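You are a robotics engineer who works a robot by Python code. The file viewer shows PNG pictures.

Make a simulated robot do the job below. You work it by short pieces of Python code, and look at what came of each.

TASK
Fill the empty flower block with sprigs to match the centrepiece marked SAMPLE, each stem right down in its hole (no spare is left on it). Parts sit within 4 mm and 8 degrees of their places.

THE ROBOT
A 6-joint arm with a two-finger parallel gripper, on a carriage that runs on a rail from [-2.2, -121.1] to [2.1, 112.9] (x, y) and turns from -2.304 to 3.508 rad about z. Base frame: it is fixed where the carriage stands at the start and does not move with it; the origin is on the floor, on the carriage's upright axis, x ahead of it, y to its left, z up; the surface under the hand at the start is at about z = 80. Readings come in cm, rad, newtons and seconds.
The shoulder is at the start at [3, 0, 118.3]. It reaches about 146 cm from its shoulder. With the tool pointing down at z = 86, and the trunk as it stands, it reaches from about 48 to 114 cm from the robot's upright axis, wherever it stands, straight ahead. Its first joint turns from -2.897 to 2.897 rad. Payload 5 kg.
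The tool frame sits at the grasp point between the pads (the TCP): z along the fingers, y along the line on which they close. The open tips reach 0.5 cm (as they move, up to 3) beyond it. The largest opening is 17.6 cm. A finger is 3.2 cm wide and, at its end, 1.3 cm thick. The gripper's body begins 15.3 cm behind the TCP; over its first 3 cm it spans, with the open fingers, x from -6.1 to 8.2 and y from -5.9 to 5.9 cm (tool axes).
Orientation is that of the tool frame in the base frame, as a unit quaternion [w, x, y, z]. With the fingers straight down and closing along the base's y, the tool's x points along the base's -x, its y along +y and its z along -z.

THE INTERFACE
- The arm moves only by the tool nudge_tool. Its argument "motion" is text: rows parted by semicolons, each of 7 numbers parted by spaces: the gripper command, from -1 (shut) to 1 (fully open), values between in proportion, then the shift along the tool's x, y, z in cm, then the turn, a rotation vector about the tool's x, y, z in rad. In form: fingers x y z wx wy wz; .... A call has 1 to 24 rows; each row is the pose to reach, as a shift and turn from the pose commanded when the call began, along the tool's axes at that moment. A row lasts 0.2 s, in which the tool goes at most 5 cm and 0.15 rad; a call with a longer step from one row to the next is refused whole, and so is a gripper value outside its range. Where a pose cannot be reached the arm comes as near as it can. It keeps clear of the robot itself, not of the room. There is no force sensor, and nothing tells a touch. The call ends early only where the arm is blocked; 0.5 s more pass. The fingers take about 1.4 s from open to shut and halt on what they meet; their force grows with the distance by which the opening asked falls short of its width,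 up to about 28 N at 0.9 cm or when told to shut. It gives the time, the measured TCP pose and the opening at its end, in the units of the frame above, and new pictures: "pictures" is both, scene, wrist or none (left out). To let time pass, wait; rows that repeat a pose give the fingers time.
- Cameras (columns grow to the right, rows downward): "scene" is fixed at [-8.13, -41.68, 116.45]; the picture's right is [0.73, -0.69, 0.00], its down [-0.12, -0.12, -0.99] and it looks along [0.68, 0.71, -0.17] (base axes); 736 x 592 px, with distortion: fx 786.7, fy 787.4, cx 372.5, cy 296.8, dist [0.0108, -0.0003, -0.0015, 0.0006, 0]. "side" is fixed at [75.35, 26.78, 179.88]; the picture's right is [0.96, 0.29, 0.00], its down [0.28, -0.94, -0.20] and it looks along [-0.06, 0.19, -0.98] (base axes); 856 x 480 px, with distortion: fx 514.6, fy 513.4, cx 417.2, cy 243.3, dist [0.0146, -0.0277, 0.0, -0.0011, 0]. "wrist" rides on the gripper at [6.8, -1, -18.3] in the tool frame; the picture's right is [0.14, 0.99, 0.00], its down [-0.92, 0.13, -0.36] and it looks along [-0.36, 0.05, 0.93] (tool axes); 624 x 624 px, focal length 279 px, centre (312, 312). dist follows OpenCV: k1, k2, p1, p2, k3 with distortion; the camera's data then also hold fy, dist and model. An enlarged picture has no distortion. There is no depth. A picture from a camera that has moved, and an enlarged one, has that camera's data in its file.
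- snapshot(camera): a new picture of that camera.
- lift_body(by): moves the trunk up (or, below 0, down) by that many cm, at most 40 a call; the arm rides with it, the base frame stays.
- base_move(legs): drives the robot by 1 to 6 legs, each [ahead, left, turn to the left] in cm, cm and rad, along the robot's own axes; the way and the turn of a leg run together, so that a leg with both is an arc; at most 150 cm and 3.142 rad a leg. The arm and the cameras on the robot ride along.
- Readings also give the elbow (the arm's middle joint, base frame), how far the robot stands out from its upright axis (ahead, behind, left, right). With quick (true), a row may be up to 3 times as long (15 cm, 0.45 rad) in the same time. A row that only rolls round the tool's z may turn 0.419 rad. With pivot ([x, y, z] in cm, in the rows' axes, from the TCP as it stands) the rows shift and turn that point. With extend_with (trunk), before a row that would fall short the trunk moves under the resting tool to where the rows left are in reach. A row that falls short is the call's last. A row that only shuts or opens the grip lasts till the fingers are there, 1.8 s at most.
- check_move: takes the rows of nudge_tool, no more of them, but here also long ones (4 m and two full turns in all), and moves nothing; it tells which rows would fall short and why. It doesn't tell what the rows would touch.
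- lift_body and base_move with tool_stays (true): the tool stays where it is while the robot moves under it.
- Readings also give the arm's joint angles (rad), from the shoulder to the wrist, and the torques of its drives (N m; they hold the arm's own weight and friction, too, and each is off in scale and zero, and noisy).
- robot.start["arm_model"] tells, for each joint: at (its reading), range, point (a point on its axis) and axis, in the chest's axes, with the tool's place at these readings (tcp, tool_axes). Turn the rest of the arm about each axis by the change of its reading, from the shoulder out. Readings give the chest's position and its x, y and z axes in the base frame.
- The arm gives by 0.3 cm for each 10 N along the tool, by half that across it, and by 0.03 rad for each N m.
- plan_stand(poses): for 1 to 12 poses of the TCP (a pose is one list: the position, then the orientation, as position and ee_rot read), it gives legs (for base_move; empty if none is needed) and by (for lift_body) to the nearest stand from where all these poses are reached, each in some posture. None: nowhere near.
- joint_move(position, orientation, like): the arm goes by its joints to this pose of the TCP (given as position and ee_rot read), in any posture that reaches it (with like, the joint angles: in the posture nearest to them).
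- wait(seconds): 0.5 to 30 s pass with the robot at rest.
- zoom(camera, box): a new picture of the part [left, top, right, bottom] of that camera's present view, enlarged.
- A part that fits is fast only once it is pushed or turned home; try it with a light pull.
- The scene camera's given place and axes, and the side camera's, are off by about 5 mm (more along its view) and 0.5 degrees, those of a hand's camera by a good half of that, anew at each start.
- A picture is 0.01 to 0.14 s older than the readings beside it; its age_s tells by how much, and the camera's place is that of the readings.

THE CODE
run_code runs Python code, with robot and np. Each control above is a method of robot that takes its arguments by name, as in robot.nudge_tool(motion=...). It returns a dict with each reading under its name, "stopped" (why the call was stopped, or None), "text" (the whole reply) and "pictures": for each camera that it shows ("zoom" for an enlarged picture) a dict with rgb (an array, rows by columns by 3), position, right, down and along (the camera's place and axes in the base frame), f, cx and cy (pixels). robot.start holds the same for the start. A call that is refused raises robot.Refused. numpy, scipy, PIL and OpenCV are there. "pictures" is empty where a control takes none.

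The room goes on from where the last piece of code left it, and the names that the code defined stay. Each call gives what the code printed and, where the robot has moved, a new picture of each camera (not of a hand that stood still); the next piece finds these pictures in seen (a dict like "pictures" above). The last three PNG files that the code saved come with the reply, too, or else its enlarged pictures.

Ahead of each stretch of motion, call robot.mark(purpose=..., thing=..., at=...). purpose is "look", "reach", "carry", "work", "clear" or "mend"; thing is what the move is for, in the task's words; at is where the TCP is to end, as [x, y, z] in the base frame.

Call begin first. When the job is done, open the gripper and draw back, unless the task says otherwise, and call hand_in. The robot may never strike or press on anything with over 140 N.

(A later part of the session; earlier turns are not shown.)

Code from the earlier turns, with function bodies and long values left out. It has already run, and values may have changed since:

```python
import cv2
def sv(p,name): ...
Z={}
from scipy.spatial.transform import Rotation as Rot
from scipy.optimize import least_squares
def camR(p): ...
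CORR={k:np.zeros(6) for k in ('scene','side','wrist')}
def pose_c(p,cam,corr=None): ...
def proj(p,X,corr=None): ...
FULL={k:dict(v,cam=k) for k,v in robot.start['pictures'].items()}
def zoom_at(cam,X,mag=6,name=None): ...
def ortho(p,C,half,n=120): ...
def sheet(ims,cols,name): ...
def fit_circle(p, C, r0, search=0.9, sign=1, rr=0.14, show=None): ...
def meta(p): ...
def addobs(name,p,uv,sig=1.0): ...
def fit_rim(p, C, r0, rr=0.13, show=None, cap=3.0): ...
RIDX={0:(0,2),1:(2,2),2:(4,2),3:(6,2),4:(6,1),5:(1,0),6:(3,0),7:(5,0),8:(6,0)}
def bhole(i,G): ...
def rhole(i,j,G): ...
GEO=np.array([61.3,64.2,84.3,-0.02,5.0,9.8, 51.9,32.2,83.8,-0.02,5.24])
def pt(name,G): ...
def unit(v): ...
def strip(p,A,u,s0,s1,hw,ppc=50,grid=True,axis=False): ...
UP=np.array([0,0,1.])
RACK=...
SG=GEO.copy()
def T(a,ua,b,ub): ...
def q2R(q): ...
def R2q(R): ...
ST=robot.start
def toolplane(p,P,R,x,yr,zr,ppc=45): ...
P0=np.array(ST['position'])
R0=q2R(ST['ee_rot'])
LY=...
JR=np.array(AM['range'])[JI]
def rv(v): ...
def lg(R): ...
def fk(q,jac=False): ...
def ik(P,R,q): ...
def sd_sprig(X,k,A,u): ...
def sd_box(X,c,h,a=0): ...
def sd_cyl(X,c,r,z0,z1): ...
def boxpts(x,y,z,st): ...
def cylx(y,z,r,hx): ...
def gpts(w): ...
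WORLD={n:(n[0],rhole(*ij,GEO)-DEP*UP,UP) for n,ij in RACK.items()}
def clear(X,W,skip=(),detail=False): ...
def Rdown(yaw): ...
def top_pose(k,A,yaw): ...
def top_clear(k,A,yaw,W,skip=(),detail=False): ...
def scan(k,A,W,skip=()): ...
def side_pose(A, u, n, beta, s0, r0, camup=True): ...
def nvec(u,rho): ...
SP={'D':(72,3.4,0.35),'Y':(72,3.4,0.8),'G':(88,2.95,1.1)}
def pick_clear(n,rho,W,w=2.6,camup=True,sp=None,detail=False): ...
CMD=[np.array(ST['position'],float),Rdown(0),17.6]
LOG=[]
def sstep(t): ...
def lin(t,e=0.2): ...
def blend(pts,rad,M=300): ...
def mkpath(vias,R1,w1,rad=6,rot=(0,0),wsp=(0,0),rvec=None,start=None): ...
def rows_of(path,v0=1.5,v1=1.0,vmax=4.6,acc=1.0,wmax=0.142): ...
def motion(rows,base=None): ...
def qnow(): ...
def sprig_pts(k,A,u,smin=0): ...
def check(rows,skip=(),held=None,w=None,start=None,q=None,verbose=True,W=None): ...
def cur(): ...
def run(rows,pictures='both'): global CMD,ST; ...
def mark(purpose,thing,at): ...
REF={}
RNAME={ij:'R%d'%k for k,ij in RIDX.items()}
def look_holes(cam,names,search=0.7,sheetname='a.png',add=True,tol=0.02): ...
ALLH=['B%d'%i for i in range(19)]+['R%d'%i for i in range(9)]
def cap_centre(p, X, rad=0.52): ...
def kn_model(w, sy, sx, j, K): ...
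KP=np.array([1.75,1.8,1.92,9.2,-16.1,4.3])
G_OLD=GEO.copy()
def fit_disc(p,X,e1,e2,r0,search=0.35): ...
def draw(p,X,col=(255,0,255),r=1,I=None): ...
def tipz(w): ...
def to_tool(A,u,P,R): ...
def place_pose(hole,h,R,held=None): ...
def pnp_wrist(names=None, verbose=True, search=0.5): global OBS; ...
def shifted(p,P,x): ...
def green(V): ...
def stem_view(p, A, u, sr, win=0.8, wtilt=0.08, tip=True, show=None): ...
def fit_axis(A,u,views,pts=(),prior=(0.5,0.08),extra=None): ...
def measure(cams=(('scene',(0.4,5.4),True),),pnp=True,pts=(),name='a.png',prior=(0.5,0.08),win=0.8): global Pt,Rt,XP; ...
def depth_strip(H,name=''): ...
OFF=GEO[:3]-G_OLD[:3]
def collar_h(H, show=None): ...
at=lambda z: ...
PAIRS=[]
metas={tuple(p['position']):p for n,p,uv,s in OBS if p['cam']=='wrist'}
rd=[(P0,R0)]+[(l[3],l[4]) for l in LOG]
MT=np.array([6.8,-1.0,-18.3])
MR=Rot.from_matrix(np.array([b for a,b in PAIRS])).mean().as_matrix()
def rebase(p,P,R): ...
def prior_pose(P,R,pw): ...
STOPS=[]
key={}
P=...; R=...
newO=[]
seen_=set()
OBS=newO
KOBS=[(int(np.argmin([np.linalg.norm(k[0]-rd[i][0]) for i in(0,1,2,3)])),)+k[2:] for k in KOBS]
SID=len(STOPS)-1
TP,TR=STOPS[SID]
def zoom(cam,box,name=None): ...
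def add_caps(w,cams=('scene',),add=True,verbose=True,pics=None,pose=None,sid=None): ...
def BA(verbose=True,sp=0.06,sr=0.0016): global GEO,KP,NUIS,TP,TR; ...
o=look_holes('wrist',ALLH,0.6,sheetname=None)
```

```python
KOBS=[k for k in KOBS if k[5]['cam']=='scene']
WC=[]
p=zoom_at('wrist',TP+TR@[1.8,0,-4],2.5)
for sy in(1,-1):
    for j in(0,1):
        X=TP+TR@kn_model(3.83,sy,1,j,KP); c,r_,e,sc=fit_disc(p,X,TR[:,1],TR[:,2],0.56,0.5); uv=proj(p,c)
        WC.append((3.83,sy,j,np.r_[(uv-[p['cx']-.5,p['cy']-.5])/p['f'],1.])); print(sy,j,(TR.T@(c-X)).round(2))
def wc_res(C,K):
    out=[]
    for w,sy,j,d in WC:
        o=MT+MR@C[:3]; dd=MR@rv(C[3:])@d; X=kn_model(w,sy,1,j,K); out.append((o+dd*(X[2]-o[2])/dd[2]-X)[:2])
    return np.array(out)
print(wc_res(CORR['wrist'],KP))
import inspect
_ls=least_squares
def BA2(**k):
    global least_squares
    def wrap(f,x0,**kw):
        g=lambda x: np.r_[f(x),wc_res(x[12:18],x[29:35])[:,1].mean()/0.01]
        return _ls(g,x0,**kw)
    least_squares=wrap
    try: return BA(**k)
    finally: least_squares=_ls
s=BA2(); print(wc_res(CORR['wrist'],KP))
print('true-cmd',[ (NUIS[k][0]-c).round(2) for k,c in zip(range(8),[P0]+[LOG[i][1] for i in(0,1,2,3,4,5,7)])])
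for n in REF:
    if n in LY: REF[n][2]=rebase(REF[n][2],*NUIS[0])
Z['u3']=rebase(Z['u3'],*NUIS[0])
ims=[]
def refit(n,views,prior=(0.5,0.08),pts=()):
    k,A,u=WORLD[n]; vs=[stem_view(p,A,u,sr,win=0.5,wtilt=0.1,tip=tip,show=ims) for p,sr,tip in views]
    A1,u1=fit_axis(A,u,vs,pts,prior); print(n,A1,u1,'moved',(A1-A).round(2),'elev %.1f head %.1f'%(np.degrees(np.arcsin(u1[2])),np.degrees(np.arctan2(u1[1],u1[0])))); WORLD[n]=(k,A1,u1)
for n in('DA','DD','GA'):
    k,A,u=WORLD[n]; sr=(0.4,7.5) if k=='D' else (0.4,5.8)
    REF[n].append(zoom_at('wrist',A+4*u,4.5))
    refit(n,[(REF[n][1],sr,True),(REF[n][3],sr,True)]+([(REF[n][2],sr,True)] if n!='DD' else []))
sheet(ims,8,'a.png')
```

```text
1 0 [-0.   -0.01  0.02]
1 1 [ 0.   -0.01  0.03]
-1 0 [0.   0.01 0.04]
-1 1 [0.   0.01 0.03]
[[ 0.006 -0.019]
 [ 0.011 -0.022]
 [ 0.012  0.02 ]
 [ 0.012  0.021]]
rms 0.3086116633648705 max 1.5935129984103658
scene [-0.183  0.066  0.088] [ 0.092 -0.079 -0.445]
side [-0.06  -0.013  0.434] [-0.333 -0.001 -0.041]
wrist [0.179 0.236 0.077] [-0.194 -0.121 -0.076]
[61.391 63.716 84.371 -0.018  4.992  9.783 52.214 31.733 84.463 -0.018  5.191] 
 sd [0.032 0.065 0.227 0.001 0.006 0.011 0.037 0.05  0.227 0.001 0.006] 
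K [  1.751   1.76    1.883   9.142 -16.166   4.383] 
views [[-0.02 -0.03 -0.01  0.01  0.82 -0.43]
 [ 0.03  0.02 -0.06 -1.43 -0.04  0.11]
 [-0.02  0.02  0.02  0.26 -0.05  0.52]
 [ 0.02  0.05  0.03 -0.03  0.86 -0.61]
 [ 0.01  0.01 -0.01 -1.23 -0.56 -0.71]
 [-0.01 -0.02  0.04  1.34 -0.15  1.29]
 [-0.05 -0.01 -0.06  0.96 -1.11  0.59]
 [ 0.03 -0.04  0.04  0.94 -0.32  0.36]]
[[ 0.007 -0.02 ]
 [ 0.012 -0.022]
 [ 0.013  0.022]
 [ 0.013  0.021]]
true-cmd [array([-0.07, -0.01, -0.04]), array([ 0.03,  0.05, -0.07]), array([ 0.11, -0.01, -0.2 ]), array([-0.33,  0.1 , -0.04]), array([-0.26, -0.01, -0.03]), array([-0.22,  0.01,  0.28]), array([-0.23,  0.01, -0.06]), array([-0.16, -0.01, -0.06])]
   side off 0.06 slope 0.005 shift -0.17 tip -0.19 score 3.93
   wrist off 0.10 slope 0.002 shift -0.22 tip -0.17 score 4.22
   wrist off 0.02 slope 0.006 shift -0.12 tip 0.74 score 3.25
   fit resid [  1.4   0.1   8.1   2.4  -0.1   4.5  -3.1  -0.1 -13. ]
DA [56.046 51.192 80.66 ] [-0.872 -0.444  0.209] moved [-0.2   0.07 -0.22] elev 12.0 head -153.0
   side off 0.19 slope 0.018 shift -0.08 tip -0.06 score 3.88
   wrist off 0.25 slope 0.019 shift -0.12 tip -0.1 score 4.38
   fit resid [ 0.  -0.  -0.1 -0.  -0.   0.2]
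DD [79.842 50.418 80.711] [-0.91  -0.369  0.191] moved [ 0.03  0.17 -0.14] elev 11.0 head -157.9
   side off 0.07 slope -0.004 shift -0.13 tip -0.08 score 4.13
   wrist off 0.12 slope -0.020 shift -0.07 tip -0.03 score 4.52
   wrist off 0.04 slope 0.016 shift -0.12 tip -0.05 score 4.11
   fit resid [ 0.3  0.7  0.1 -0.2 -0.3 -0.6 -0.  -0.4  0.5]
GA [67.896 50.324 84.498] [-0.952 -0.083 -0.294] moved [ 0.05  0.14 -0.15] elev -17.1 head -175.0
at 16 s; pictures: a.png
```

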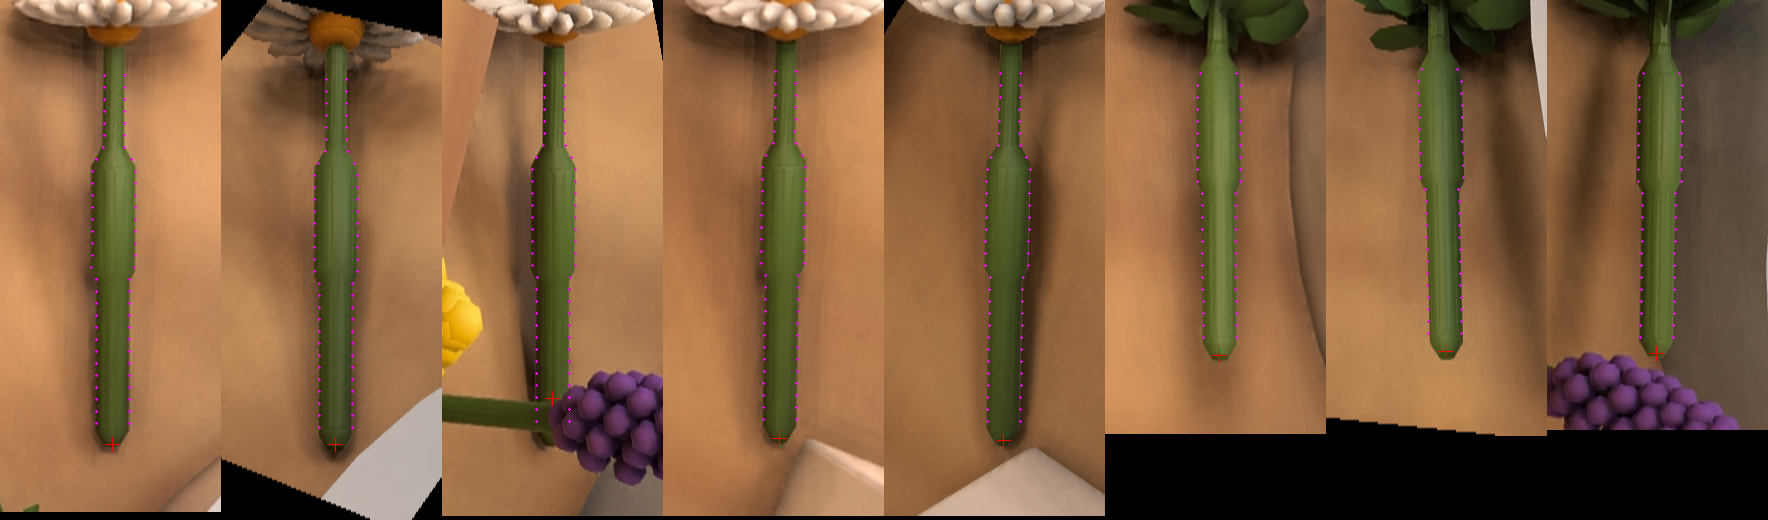

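```python
ims=[]
refit('DA',[(REF['DA'][1],(0.4,7.5),True),(REF['DA'][3],(0.4,7.5),True),(REF['DA'][2],(1.2,7.5),False)])
WORLD.update({n:(n[0],rhole(*ij,GEO)-3.16*UP,UP) for n,ij in RACK.items() if n in WORLD})
DEP=3.05; ZT=GEO[8]-4.0; OFF=GEO[:3]-G_OLD[:3]; print(ZT,OFF)
WORLD['B18']=('G',bhole(18,GEO)-DEP*UP,UP)
_F=np.r_[boxpts((-1.6,1.6),(0,0.85),(-4.15,0),0.35),boxpts((-1.35,1.35),(0.85,1.25),(-1.0,-0.25),0.35),boxpts((-1.35,1.35),(0.85,1.12),(-4.15,-1),0.35),
  np.array([[x,1.4+(-z-1.2)*0.27,z] for x in np.linspace(-1,1,5) for z in np.linspace(-3.7,-1.2,8)]),cylx(1.76,-4.55,1.05,1.75),boxpts((-1.6,1.6),(0,2.5),(-9.2,-4.8),0.8),cylx(1.88,-9.55,1.1,1.75)]
def side_place(hole,head,beta,s0,r0,camup=True,h=0):
    n=-np.array([np.cos(np.radians(head)),np.sin(np.radians(head)),0])
    return side_pose(bhole(hole,GEO)+(h-DEP)*UP,UP,n,beta,s0,r0,camup)
SP['D']=(72,3.4,0.35)
k,A,u=WORLD['DA']
for camup in(True,False):
    Pk,Rk=side_pose(A,u,nvec(u,0),*SP['D'],camup)
    q=qnow()
    for t in np.linspace(0,1,20): q,e=ik(CMD[0]*(1-t)+Pk*t,rv(lg(Rk@CMD[1].T)*t)@CMD[1],q)
    print('camup',camup,'pick q',q.round(2),pick_clear('DA',0,WORLD,2.0,camup,detail=True))
    for head in(-30,-15,0,15,30,45,60):
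        Pp,Rp=side_place(7,head,*SP['D'],camup); v=lg(Rp@Rk.T)
        for vv in (v,v-2*np.pi*unit(v)):
            qq=q.copy();Q=[qq]
            for t in np.linspace(0,1,23)[1:]: qq,e=ik(Pk*(1-t)+Pp*t+UP*12*np.sin(np.pi*t),rv(vv*t)@Rk,qq); Q.append(qq)
            Q=np.array(Q); print('  head',head,'ang %.0f'%np.degrees(np.linalg.norm(vv)),'q',qq.round(2),'margin',np.minimum(Q-JR[:,0],JR[:,1]-Q).min(0).round(2),'dq',np.abs(np.diff(Q,axis=0)).max().round(2),clear(gpts(2.0)@Rp.T+Pp,WORLD,(),True)[:3])
```

```text
side off -0.01 slope 0.004 shift -0.26 tip -0.32 score 3.93
   wrist off -0.02 slope 0.008 shift -0.25 tip -0.2 score 4.25
   wrist off 0.03 slope -0.006 shift -0.32 tip None score 3.55
   fit resid [ 0.5  0.3  0.5 -0.4 -0.2 -0.5 -0.  -0.1]
DA [56.34  51.266 80.751] [-0.879 -0.437  0.19 ] moved [0.29 0.07 0.09] elev 11.0 head -153.6
80.4633767521589 [ 0.16   0.135 -0.027]
camup True pick q [-0.81  0.79  2.11 -0.32  0.13  0.66] [('table', 0.09), ('rack', 0.37), ('block', 3.07), ('P1', 3.25)]
  head -30 ang 137 q [-1.15  1.26  1.29 -1.31  1.36 -0.6 ] margin [1.72 0.8  0.46 1.55 0.63 2.35] dq 0.14 [('block', 0.31), ('B18', 1.06), ('table', 4.22)]
  head -30 ang 223 q [-1.15  1.26  1.29  4.97  1.36 -0.6 ] margin [ 1.7   0.8   0.17 -2.11  0.64  1.13] dq 1.7 [('block', 0.31), ('B18', 1.06), ('table', 4.22)]
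  head -15 ang 148 q [-1.14  1.18  1.55 -1.6   1.22 -0.43] margin [1.72 0.88 0.46 1.27 0.79 2.35] dq 0.13 [('block', 0.31), ('B18', 0.99), ('table', 4.22)]
  head -15 ang 212 q [-1.14  1.18  1.55  4.69  1.22 -0.43] margin [ 1.72  0.88  0.19 -1.83  0.71  1.4 ] dq 1.31 [('block', 0.31), ('B18', 0.99), ('table', 4.22)]
  head 0 ang 160 q [-1.11  1.13  1.77 -1.95  1.16 -0.24] margin [1.72 0.93 0.46 0.91 0.85 2.33] dq 0.12 [('block', 0.31), ('B18', 1.05), ('table', 4.22)]
  head 0 ang 200 q [-1.11  1.13  1.77  4.34  1.16 -0.24] margin [ 1.75  0.93  0.23 -1.47  0.74  1.68] dq 0.87 [('block', 0.31), ('B18', 1.05), ('table', 4.22)]
  head 15 ang 171 q [-1.04  1.1   1.93 -2.34  1.18 -0.08] margin [1.73 0.96 0.46 0.53 0.82 2.28] dq 0.15 [('block', 0.31), ('B18', 0.62), ('table', 4.22)]
  head 15 ang 189 q [-1.04  1.1   1.93  3.95  1.18 -0.08] margin [ 1.82  0.96  0.27 -1.08  0.75  1.96] dq 0.61 [('block', 0.31), ('B18', 0.62), ('table', 4.22)]
  head 30 ang 177 q [-0.93  1.09  2.04  3.55  1.25 -0.  ] margin [ 1.93  0.97  0.32 -0.69  0.74  2.24] dq 0.56 [('B18', -0.38), ('block', 0.31), ('table', 4.22)]
  head 30 ang 183 q [-0.93  1.09  2.04 -2.73  1.25 -0.  ] margin [1.74 0.97 0.46 0.13 0.76 2.22] dq 0.21 [('B18', -0.38), ('block', 0.31), ('table', 4.22)]
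  head 45 ang 166 q [-0.8   1.09  2.08  3.16  1.29  0.  ] margin [ 2.05  0.97  0.39 -0.29  0.72  2.35] dq 0.53 [('B18', -1.32), ('block', 0.31), ('G2', 1.95)]
  head 45 ang 194 q [-0.8   1.09  2.08 -3.13  1.29  0.  ] margin [ 1.76  0.97  0.41 -0.26  0.7   2.11] dq 0.29 [('B18', -1.32), ('block', 0.31), ('G2', 1.95)]
  head 60 ang 154 q [-0.67  1.09  2.05  2.76  1.26  0.  ] margin [2.05 0.97 0.46 0.1  0.75 2.35] dq 0.49 [('B18', -1.6), ('G2', -1.13), ('Y1', -0.53)]
  head 60 ang 206 q [-0.67  1.09  2.05 -3.52  1.26  0.  ] margin [ 1.77  0.97  0.33 -0.66  0.62  1.95] dq 0.37 [('B18', -1.6), ('G2', -1.13), ('Y1', -0.53)]
camup False pick q [-0.81  0.79  2.11 -0.32  0.13 -2.48] [('table', 0.09), ('rack', 0.37), ('block', 3.07), ('P1', 3.27)]
  head -30 ang 137 q [-1.15  1.26  1.29 -1.31  1.36 -3.74] margin [ 1.72  0.8   0.46  1.55  0.63 -0.74] dq 0.14 [('block', 0.31), ('B18', 1.06), ('table', 3.43)]
  head -30 ang 223 q [-1.15  1.26  1.29  4.97  1.36 -3.74] margin [ 1.7   0.8   0.17 -2.11  0.64 -2.01] dq 1.7 [('block', 0.31), ('B18', 1.06), ('table', 3.43)]
  head -15 ang 148 q [-1.14  1.18  1.55 -1.6   1.22 -3.57] margin [ 1.72  0.88  0.46  1.27  0.79 -0.57] dq 0.13 [('block', 0.31), ('B18', 0.99), ('table', 3.43)]
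  head -15 ang 212 q [-1.14  1.18  1.55  4.69  1.22 -3.57] margin [ 1.72  0.88  0.19 -1.83  0.71 -1.75] dq 1.31 [('block', 0.31), ('B18', 0.99), ('table', 3.43)]
  head 0 ang 160 q [-1.11  1.13  1.77 -1.95  1.16 -3.38] margin [ 1.72  0.93  0.46  0.91  0.85 -0.38] dq 0.12 [('block', 0.31), ('B18', 1.05), ('table', 3.43)]
  head 0 ang 200 q [-1.11  1.13  1.77  4.34  1.16 -3.38] margin [ 1.75  0.93  0.23 -1.47  0.74 -1.46] dq 0.88 [('block', 0.31), ('B18', 1.05), ('table', 3.43)]
  head 15 ang 171 q [-1.04  1.1   1.93 -2.34  1.18 -3.22] margin [ 1.73  0.96  0.46  0.53  0.82 -0.22] dq 0.15 [('block', -0.2), ('B18', 0.62), ('table', 3.43)]
  head 15 ang 189 q [-1.04  1.1   1.93  3.95  1.18 -3.22] margin [ 1.82  0.96  0.27 -1.08  0.75 -1.18] dq 0.61 [('block', -0.2), ('B18', 0.62), ('table', 3.43)]
  head 30 ang 177 q [-0.93  1.09  2.04  3.55  1.25 -3.14] margin [ 1.93  0.97  0.32 -0.69  0.74 -0.9 ] dq 0.56 [('block', -0.48), ('B18', -0.38), ('table', 3.43)]
  head 30 ang 183 q [-0.93  1.09  2.04 -2.73  1.25 -3.14] margin [ 1.74  0.97  0.46  0.13  0.76 -0.14] dq 0.21 [('block', -0.48), ('B18', -0.38), ('table', 3.43)]
  head 45 ang 166 q [-0.8   1.09  2.08  3.16  1.29 -3.14] margin [ 2.05  0.97  0.39 -0.29  0.72 -0.64] dq 0.53 [('B18', -1.32), ('block', 0.02), ('G2', 1.95)]
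  head 45 ang 194 q [-0.8   1.09  2.08 -3.13  1.29 -3.14] margin [ 1.76  0.97  0.41 -0.26  0.7  -0.14] dq 0.29 [('B18', -1.32), ('block', 0.02), ('G2', 1.95)]
  head 60 ang 154 q [-0.67  1.09  2.05  2.76  1.26 -3.14] margin [ 2.05  0.97  0.46  0.1   0.75 -0.4 ] dq 0.49 [('B18', -1.6), ('G2', -1.13), ('Y1', -0.53)]
  head 60 ang 206 q [-0.67  1.09  2.05 -3.52  1.26 -3.14] margin [ 1.77  0.97  0.33 -0.66  0.62 -0.14] dq 0.37 [('B18', -1.6), ('G2', -1.13), ('Y1', -0.53)]
at 16 s; pictures: none, as the robot has not moved
```

```python
def run(rows,pictures='both',loc=True):
    global ST,CMD,SID,TP,TR
    assert len(rows)<=24
    r=robot.nudge_tool(motion=motion(rows),pictures=pictures); ST=r
    CMD=[rows[-1][0].copy(),rows[-1][1].copy(),rows[-1][2]]
    for k,v in r['pictures'].items(): FULL[k]=dict(v,cam=k)
    P,R=cur(); LOG.append((r['t'],CMD[0].copy(),CMD[1].copy(),P,R,r['grip_width'],np.array(r['joint torques']),np.array(r['joint angles'])))
    STOPS.append(prior_pose(P,R,r['pictures']['wrist']) if 'wrist' in r['pictures'] else (P,R)); SID=len(STOPS)-1; TP,TR=STOPS[SID]; FULL['wrist']=rebase(FULL['wrist'],TP,TR)
    print('t',r['t'],'stopped',r['stopped'],'pos',TP.round(2),'err',(TP-CMD[0]).round(2),'rot err',lg(TR@CMD[1].T).round(4),'w',r['grip_width'],'tq',r['joint torques'])
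    if r['stopped']: print(r['text']); raise RuntimeError('stopped')
    return r
def empty_holes():
    return ['B%d'%i for i in range(19) if 'B%d'%i not in WORLD]+[RNAME[ij] for ij in RIDX.values() if not any(RACK.get(n)==ij for n in WORLD)]
def locate(caps=('scene',),verbose=False,maxn=14):
    # true pose of the hand from hole rims (wrist camera) and knuckle caps (fixed cameras)
    global TP,TR
    n0=len(OBS); names=sorted(empty_holes(),key=lambda n:np.linalg.norm(pt(n,GEO)-TP))
    for n in names:
        if len(OBS)-n0>=maxn: break
        look_holes('wrist',[n],0.4,sheetname=None)
    ob=OBS[n0:]; ko=add_caps(ST['grip_width'],caps,verbose=verbose) if caps else []; P,R=STOPS[SID]
    def f(x):
        Pn,Rn=P+x[:3],rv(x[3:])@R; r=[x[:3]/0.06,x[3:]/0.0016]
        for n,p,uv,sg in ob: r.append((proj(rebase(p,Pn,Rn),pt(n,GEO))-uv)/0.7)
        for v,w,sy,sx,j,p,uv in ko: r.append((proj(p,Pn+Rn@kn_model(w,sy,sx,j,KP))-uv)/2)
        return np.concatenate(r)
    s=least_squares(f,np.zeros(6),x_scale=[1,1,1,.02,.02,.02],loss='soft_l1'); TP,TR=P+s.x[:3],rv(s.x[3:])@R; FULL['wrist']=rebase(FULL['wrist'],TP,TR)
    print('locate',len(ob),'holes',len(ko),'caps; shift',s.x[:3].round(2),s.x[3:].round(4),'rms',np.sqrt(np.mean(s.fun[6:]**2)).round(2) if len(s.fun)>6 else None,'| true-cmd',(TP-CMD[0]).round(2),lg(TR@CMD[1].T).round(4))
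def release_top(w,up,thing):
    P,R,_=CMD; rows=[(P,R,w)]+rows_of(mkpath([P+UP*up],R,w,start=(P,R,w)),v0=1.2,v1=2.5)
    mark('clear',thing,P+UP*up); return run(rows)
release_top(4.8,4.2,'green sprig'); HELD=None; print('depth',collar_h(bhole(18,GEO)))
k,A,u=WORLD['DA']; Pk,Rk=side_pose(A,u,nvec(u,0),*SP['D'],True)
Ph=Pk-Rk[:,2]*3.5
rows=rows_of(mkpath([CMD[0]+UP*3.5,Pk-Rk[:,2]*15,Ph],Rk,2.0,rad=[(3,6),(10,8)],rot=(2,5),wsp=(3,10))); check(rows,skip=('DA',))
```

```text
t 17.4 stopped None pos [71.18 63.33 94.45] err [-0.15  0.06 -0.01] rot err [ 0.002  0.001 -0.001] w 4.8 tq [-0.83, -77.27, -2.34, -21.24, -0.09, -1.02, -0.22]
depth (array([ 0.07,  0.02, -3.1 ]), np.float64(0.16))
12 rows; hand: B18:2.1 B18:3.2 B18:4.2 S11:5.9 S12:6.0 GA:6.0 P1:5.9 P1:5.5 P1:4.8 rack:3.6 rack:2.1 rack:1.8
  q end [-0.81  0.74  2.12 -0.24  0.18  0.58] limit margin [2.05 1.15 0.44 2.63 1.12 2.42] max dq [0.01 0.05 0.11 0.06 0.1  0.18]
at 17 s; pictures: scene, wrist, side, 426_zoom.png
```

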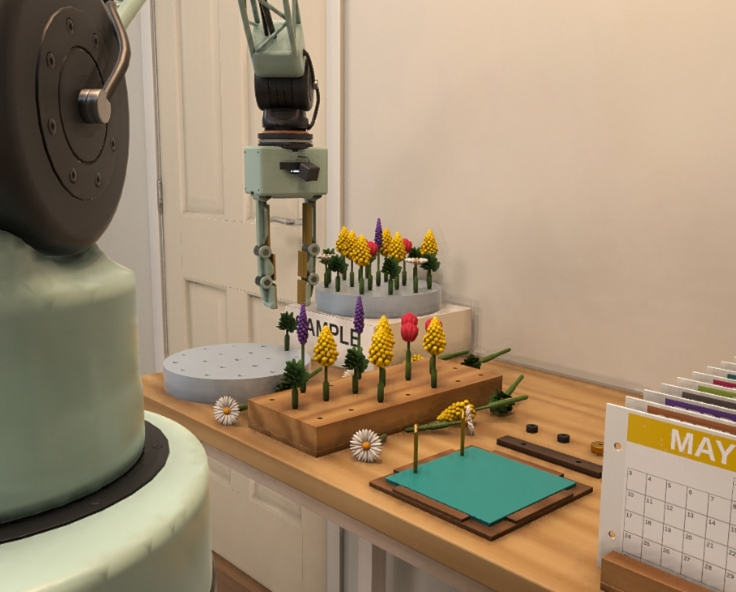

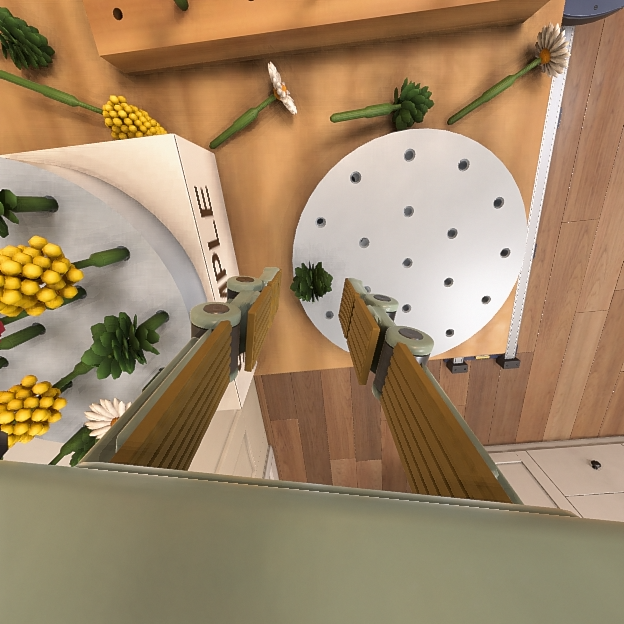

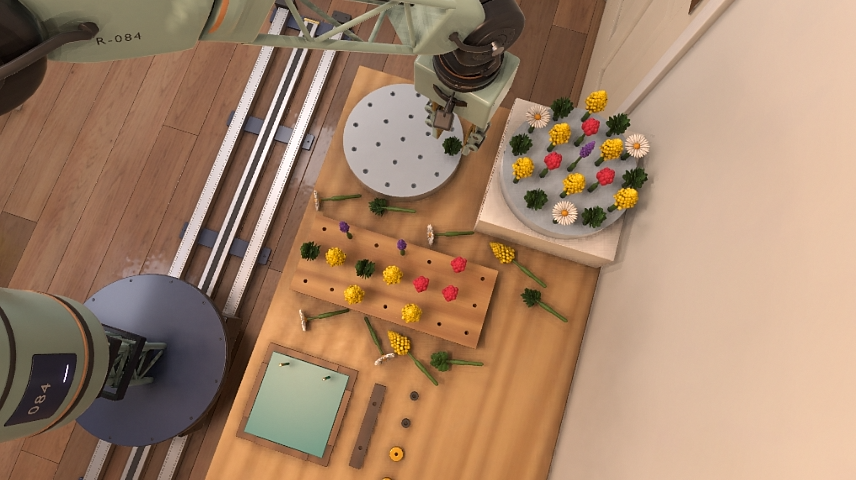

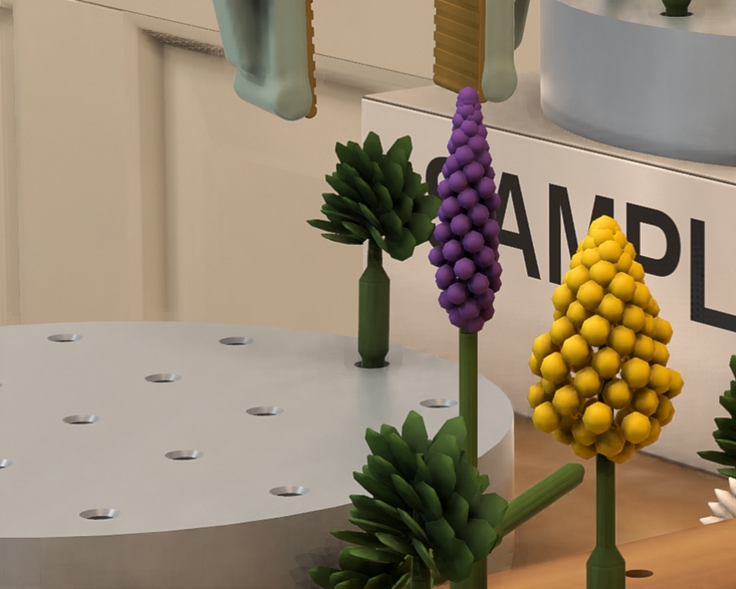

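```python
mark('reach','daisy sprig',Pk)
r=run(rows); locate(verbose=True)
def outline(p,P,R,w,I=None,col=(0,255,255)):
    I=p['rgb'].copy() if I is None else I
    for sy in(1,-1):
        c=np.array([[-1.6,sy*w/2,tipz(w)],[1.6,sy*w/2,tipz(w)],[1.6,sy*w/2,tipz(w)-4.15],[-1.6,sy*w/2,tipz(w)-4.15]])
        cv2.polylines(I,[np.round(proj(p,c@R.T+P)*16).astype(np.int32)],True,col,1,cv2.LINE_AA,4)
    return I
p=zoom_at('wrist',A+4.5*u,4); sv(draw(p,np.array([A+s*u for s in(0,3.4,5.6,9)]),r=2,I=outline(p,TP,TR,2.0)),'a.png')
p=zoom_at('scene',TP+TR[:,2]*2,6); sv(draw(p,np.array([A+s*u for s in(0,3.4,5.6,9)]),r=2,I=outline(p,TP,TR,2.0)),'b.png')
```

```text
t 20.3 stopped None pos [50.99 48.7  86.56] err [-0.25 -0.03 -0.04] rot err [-0.002 -0.     0.001] w 2.11 tq [-0.19, -58.5, -1.65, -11.24, -0.07, -1.41, -0.3]
cap scene 1 0 [-0.05  0.01] 0.538 0.021 25 True
cap scene 1 1 [-0.05  0.03] 0.536 0.019 25 True
cap scene -1 0 [-0.09  0.01] 0.536 0.019 25 True
cap scene -1 1 [-0.09  0.01] 0.541 0.02 25 True
locate 11 holes 4 caps; shift [ 0.08  0.03 -0.  ] [ 0.    -0.     0.001] rms 0.28 | true-cmd [-0.16 -0.   -0.05] [-0.002 -0.     0.002]
at 20 s; pictures: scene, wrist, side, a.png, b.png
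```

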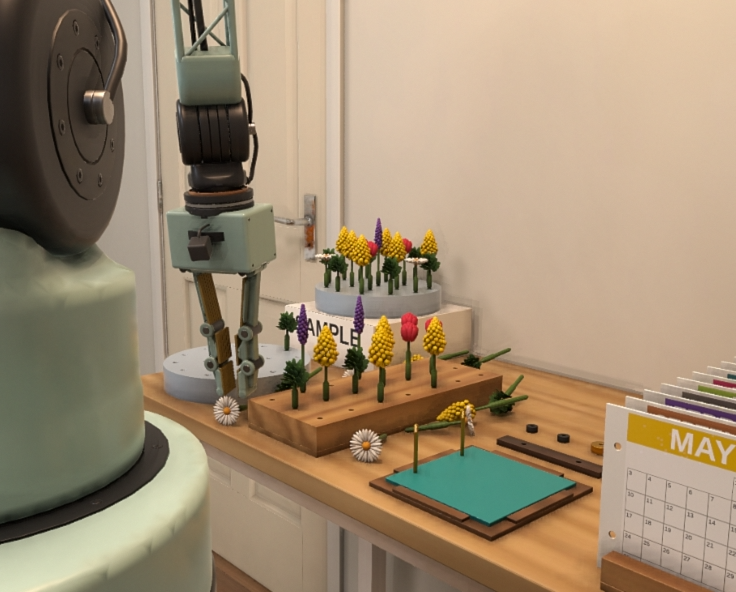

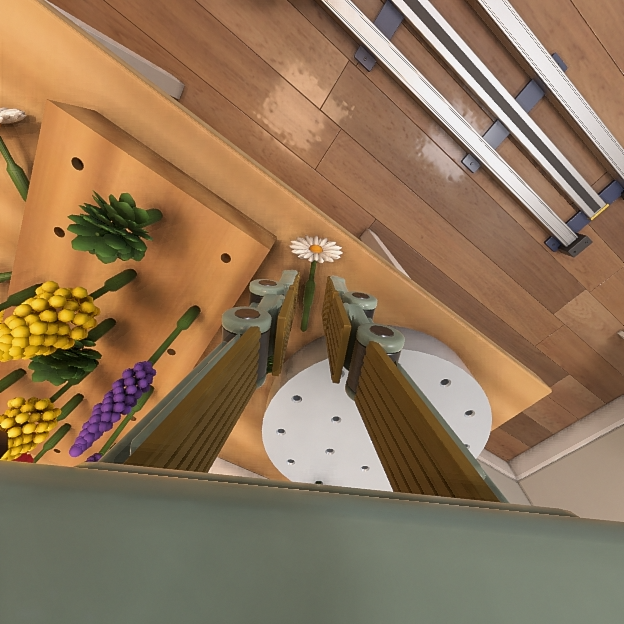

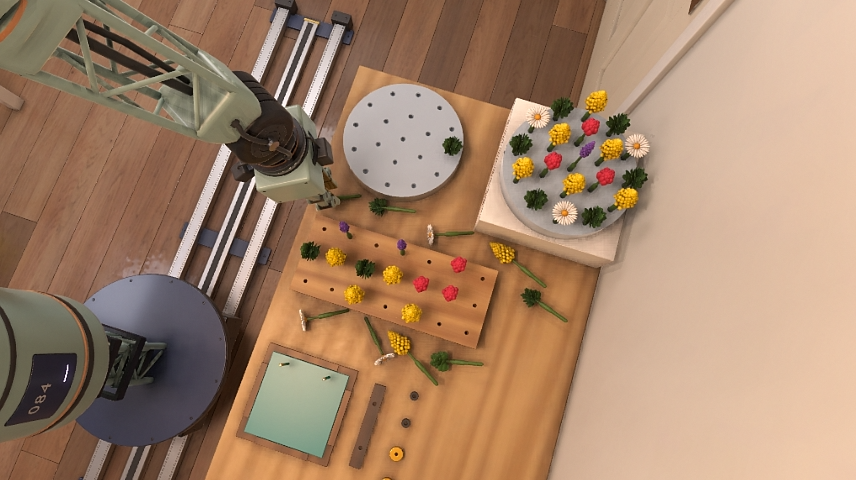

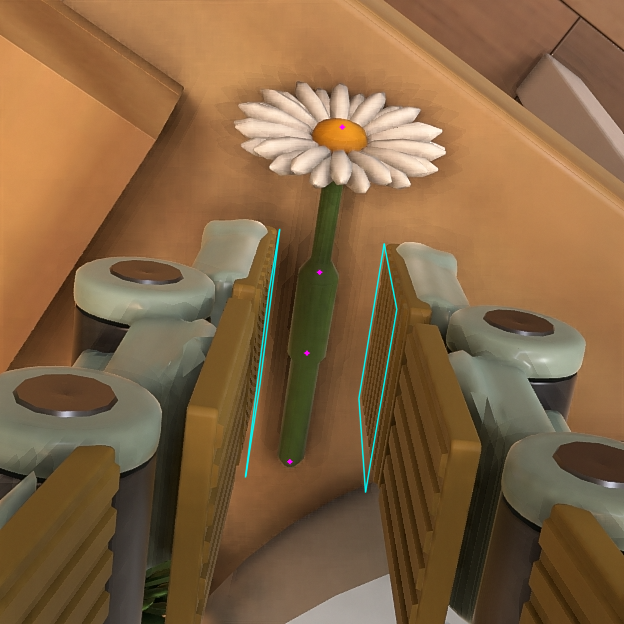

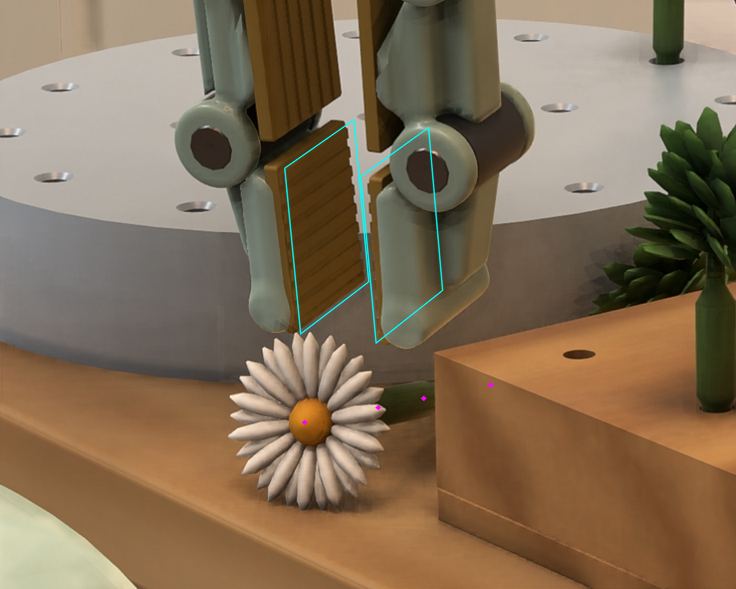

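```python
E=TP-CMD[0]; Pg=Pk-E+UP*0.03
rows=rows_of(mkpath([Pg],Rk,2.0),v0=1.3,v1=0.5,acc=0.5); check(rows,skip=('DA',))
rows+=[(Pg,Rk,0.2)]
mark('reach','daisy sprig',Pk)
r=run(rows); locate(verbose=True)
p=zoom_at('wrist',A+4.5*u,4); sv(draw(p,np.array([A+s*u for s in(0,3.4,5.6,9)]),r=2,I=outline(p,TP,TR,0.86)),'a.png')
p=zoom_at('scene',TP+TR[:,2]*0,6); sv(draw(p,np.array([A+s*u for s in(0,3.4,5.6,9)]),r=2,I=outline(p,TP,TR,0.86)),'b.png')
```

```text
3 rows; hand: rack:1.6 rack:0.8 table:0.2
  q end [-0.81  0.79  2.1  -0.31  0.14  0.65] limit margin [2.05 1.27 0.45 2.56 1.83 2.36] max dq [0.01 0.02 0.01 0.03 0.02 0.02]
t 21.9 stopped None pos [51.55 49.01 83.11] err [-0.23  0.09 -0.1 ] rot err [-0.003  0.     0.001] w 0.82 tq [-1.05, -60.92, -2.81, -10.89, -0.07, -1.33, -0.14]
cap scene 1 0 [-0.11 -0.08] 0.537 0.02 25 True
cap scene 1 1 [-0.11 -0.07] 0.54 0.019 25 True
cap scene -1 0 [-0.13 -0.08] 0.538 0.02 25 True
cap scene -1 1 [-0.13 -0.07] 0.539 0.02 25 True
locate 8 holes 4 caps; shift [ 0.11 -0.01  0.05] [0.001 0.    0.   ] rms 0.13 | true-cmd [-0.12  0.08 -0.05] [-0.002  0.     0.002]
at 22 s; pictures: scene, wrist, side, a.png, b.png
```

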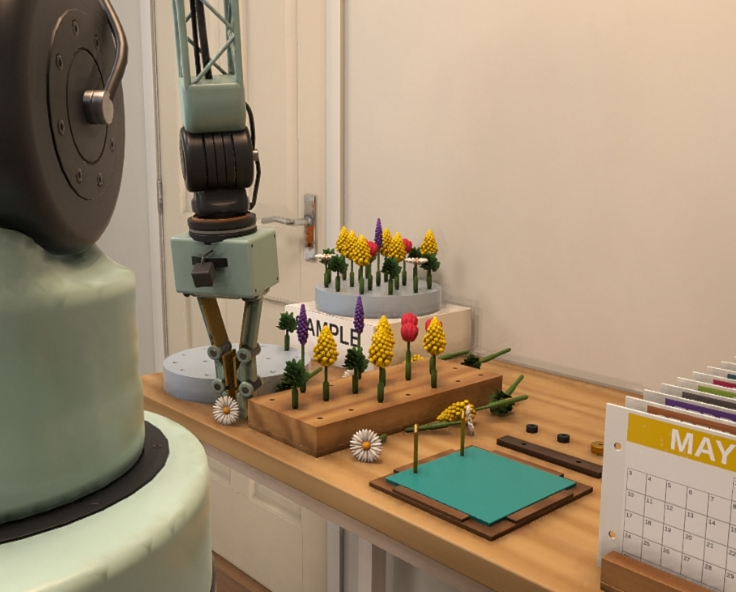

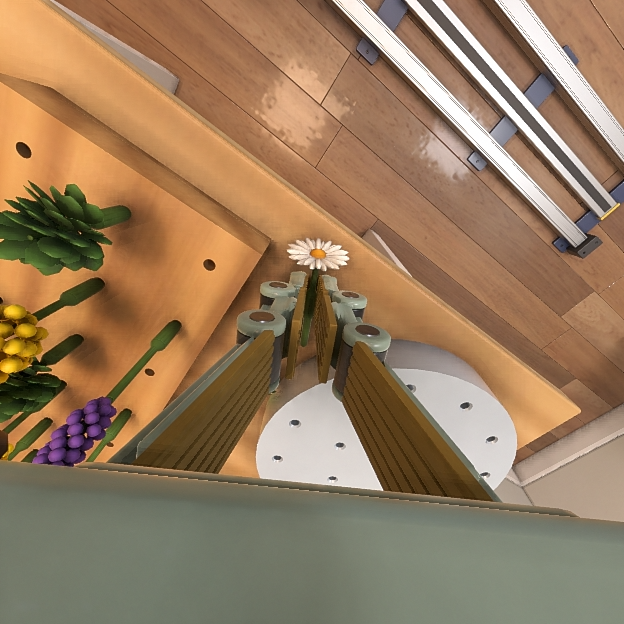

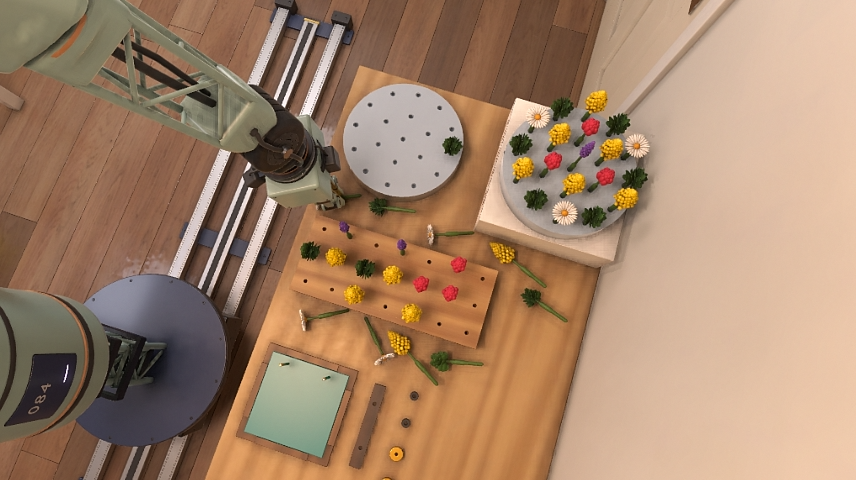

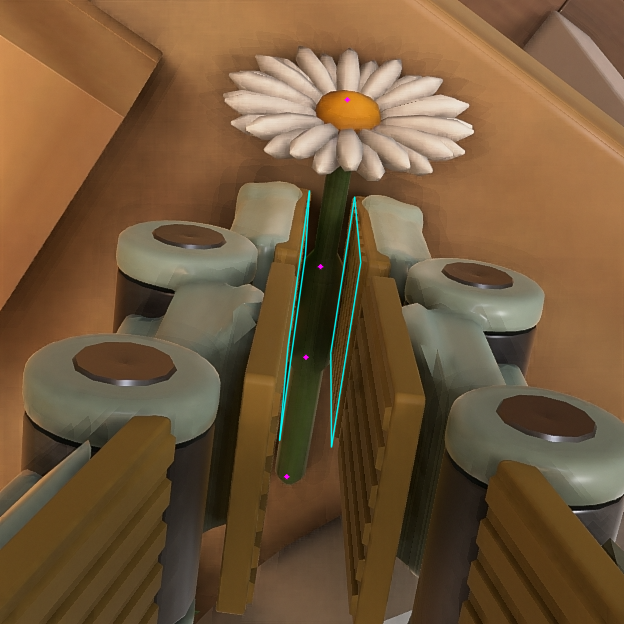

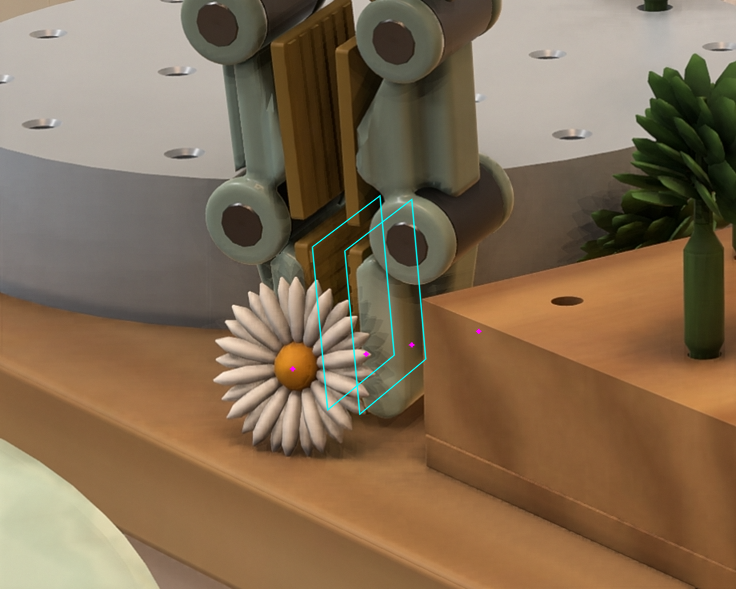

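```python
k,A,u=WORLD.pop('DA'); a,v=to_tool(A,u,TP,TR); a[1]=0; v[1]=0; v=unit(v); HELD=(k,a,v); print(HELD)
def upright(head,held=None):
    # hand orientation that holds the sprig upright with the fingers pointing along head
    k,a,v=held or HELD; f=unit(np.array([0,0,1.])-v*v[2]); F=np.array([np.cos(np.radians(head)),np.sin(np.radians(head)),0])
    return np.array([F,np.cross(UP,F),UP]).T@np.array([f,np.cross(v,f),v])
Rp=upright(-35); Pp=place_pose(7,0.8,Rp)-[-0.15,0.05,-0.04]
path=mkpath([CMD[0]+UP*13,Pp+UP*7,Pp],Rp,CMD[2],rad=[(9,12),(10,5)],rot=(3,2))
rows=rows_of(path,v0=1.0); check(rows,held=HELD,w=0.86); print(robot.check_move(motion=motion(rows))['text'])
print(clear(gpts(2.2)@Rp.T+place_pose(7,-3.05,Rp),WORLD,(),True))
```

```text
('D', array([-4.869,  0.   ,  3.02 ]), array([ 0.951,  0.   , -0.308]))
21 rows; hand: table:1.0 rack:2.5 rack:3.4 P1:5.5 P1:6.0 GA:6.0 GA:6.0 GA:6.0 GA:6.0 GA:6.0 GA:6.0 GA:6.0 GA:6.0 GA:6.0 B18:5.8 B18:5.1 B18:4.6 B18:4.1 B18:3.0 B18:2.1 B18:1.7
  held: table:0.7 rack:1.3 block:2.2 block:4.1 block:5.4 GA:6.0 GA:6.0 GA:6.0 GA:6.0 GA:6.0 GA:6.1 GA:6.3 B18:6.4 B18:5.4 B18:4.5 B18:3.7 B18:3.0 B18:2.5 B18:2.3 block:2.3 block:0.8
  q end [-1.14  1.25  1.22 -1.24  1.44 -0.67] limit margin [1.72 0.81 0.46 1.63 0.55 2.32] max dq [0.03 0.04 0.08 0.08 0.15 0.09]
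every row is in reach
[('block', 0.25), ('B18', 1.11), ('table', 4.15), ('S11', 5.9)]
at 22 s; pictures: scene, wrist, side
```

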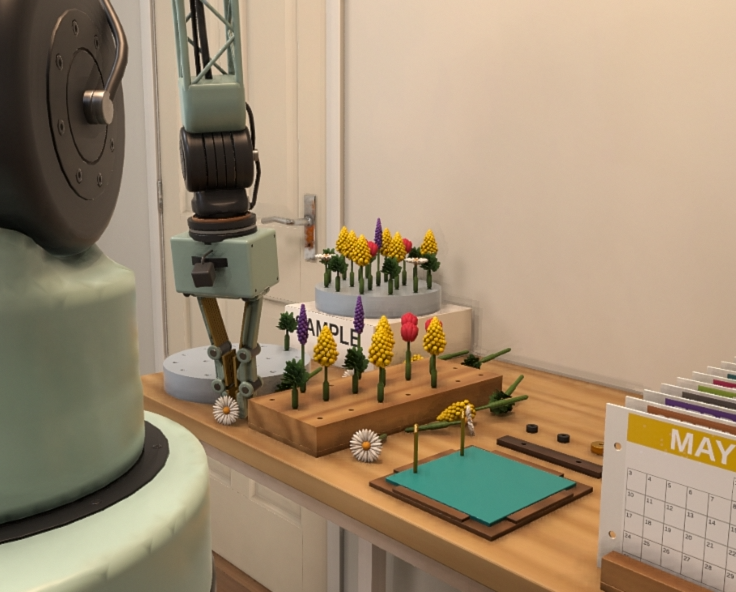

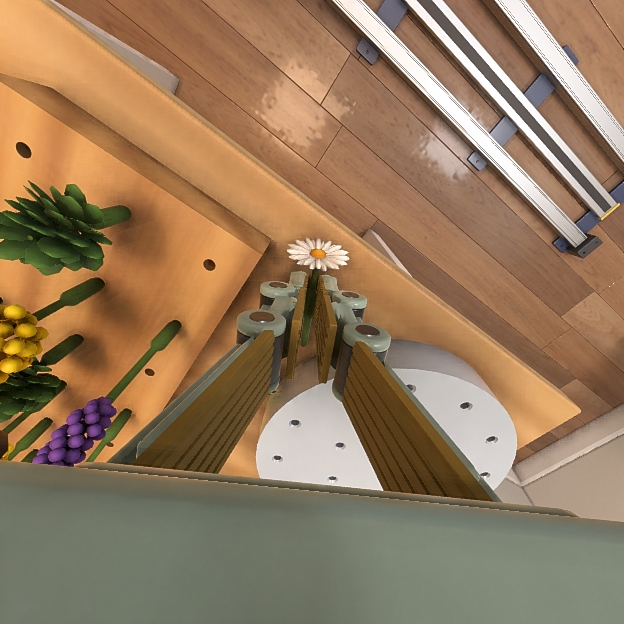

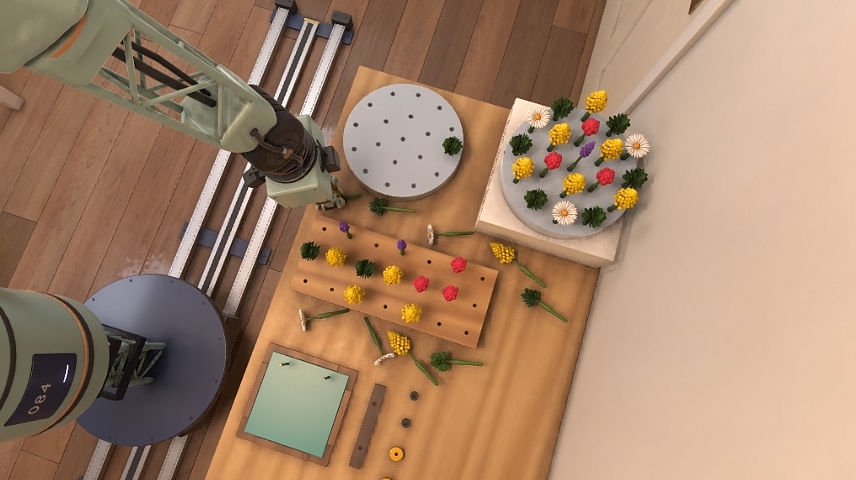

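```python
Pp=Pp+UP*0.2
rows=rows_of(mkpath([CMD[0]+UP*13,Pp+UP*7,Pp],Rp,CMD[2],rad=[(9,12),(10,5)],rot=(3,2)),v0=1.0)
mark('carry','daisy sprig',Pp-UP*4)
r=run(rows); locate(('scene','side'),verbose=True)
A=TP+TR@HELD[1];u=TR@HELD[2]; X=np.array([A+s*u for s in(0,3.4,5.6,9)]+[bhole(7,GEO)])
for c,m,nm in(('wrist',4,'a'),('scene',6,'b'),('side',6,'c')):
    p=zoom_at(c,A+3.5*u,m); sv(draw(p,X,r=2,I=outline(p,TP,TR,0.86)),nm+'.png')
```

```text
t 26.6 stopped None pos [68.83 69.1  90.87] err [-0.14 -0.09 -0.1 ] rot err [-0.001  0.001  0.001] w 0.82 tq [-0.86, -82.68, -1.96, -17.86, -2.1, 1.75, -0.39]
cap side 1 0 [-0.1   0.26] 0.549 0.007 25 True
cap side 1 1 [-0.11  0.25] 0.549 0.006 25 True
cap side -1 0 [-0.14  0.27] 0.55 0.007 25 True
cap side -1 1 [-0.14  0.26] 0.549 0.008 25 True
locate 7 holes 4 caps; shift [ 0.29 -0.25  0.24] [-0.002 -0.    -0.002] rms 0.29 | true-cmd [ 0.15 -0.34  0.14] [-0.003  0.    -0.002]
at 27 s; pictures: scene, wrist, side, a.png, b.png, c.png
```

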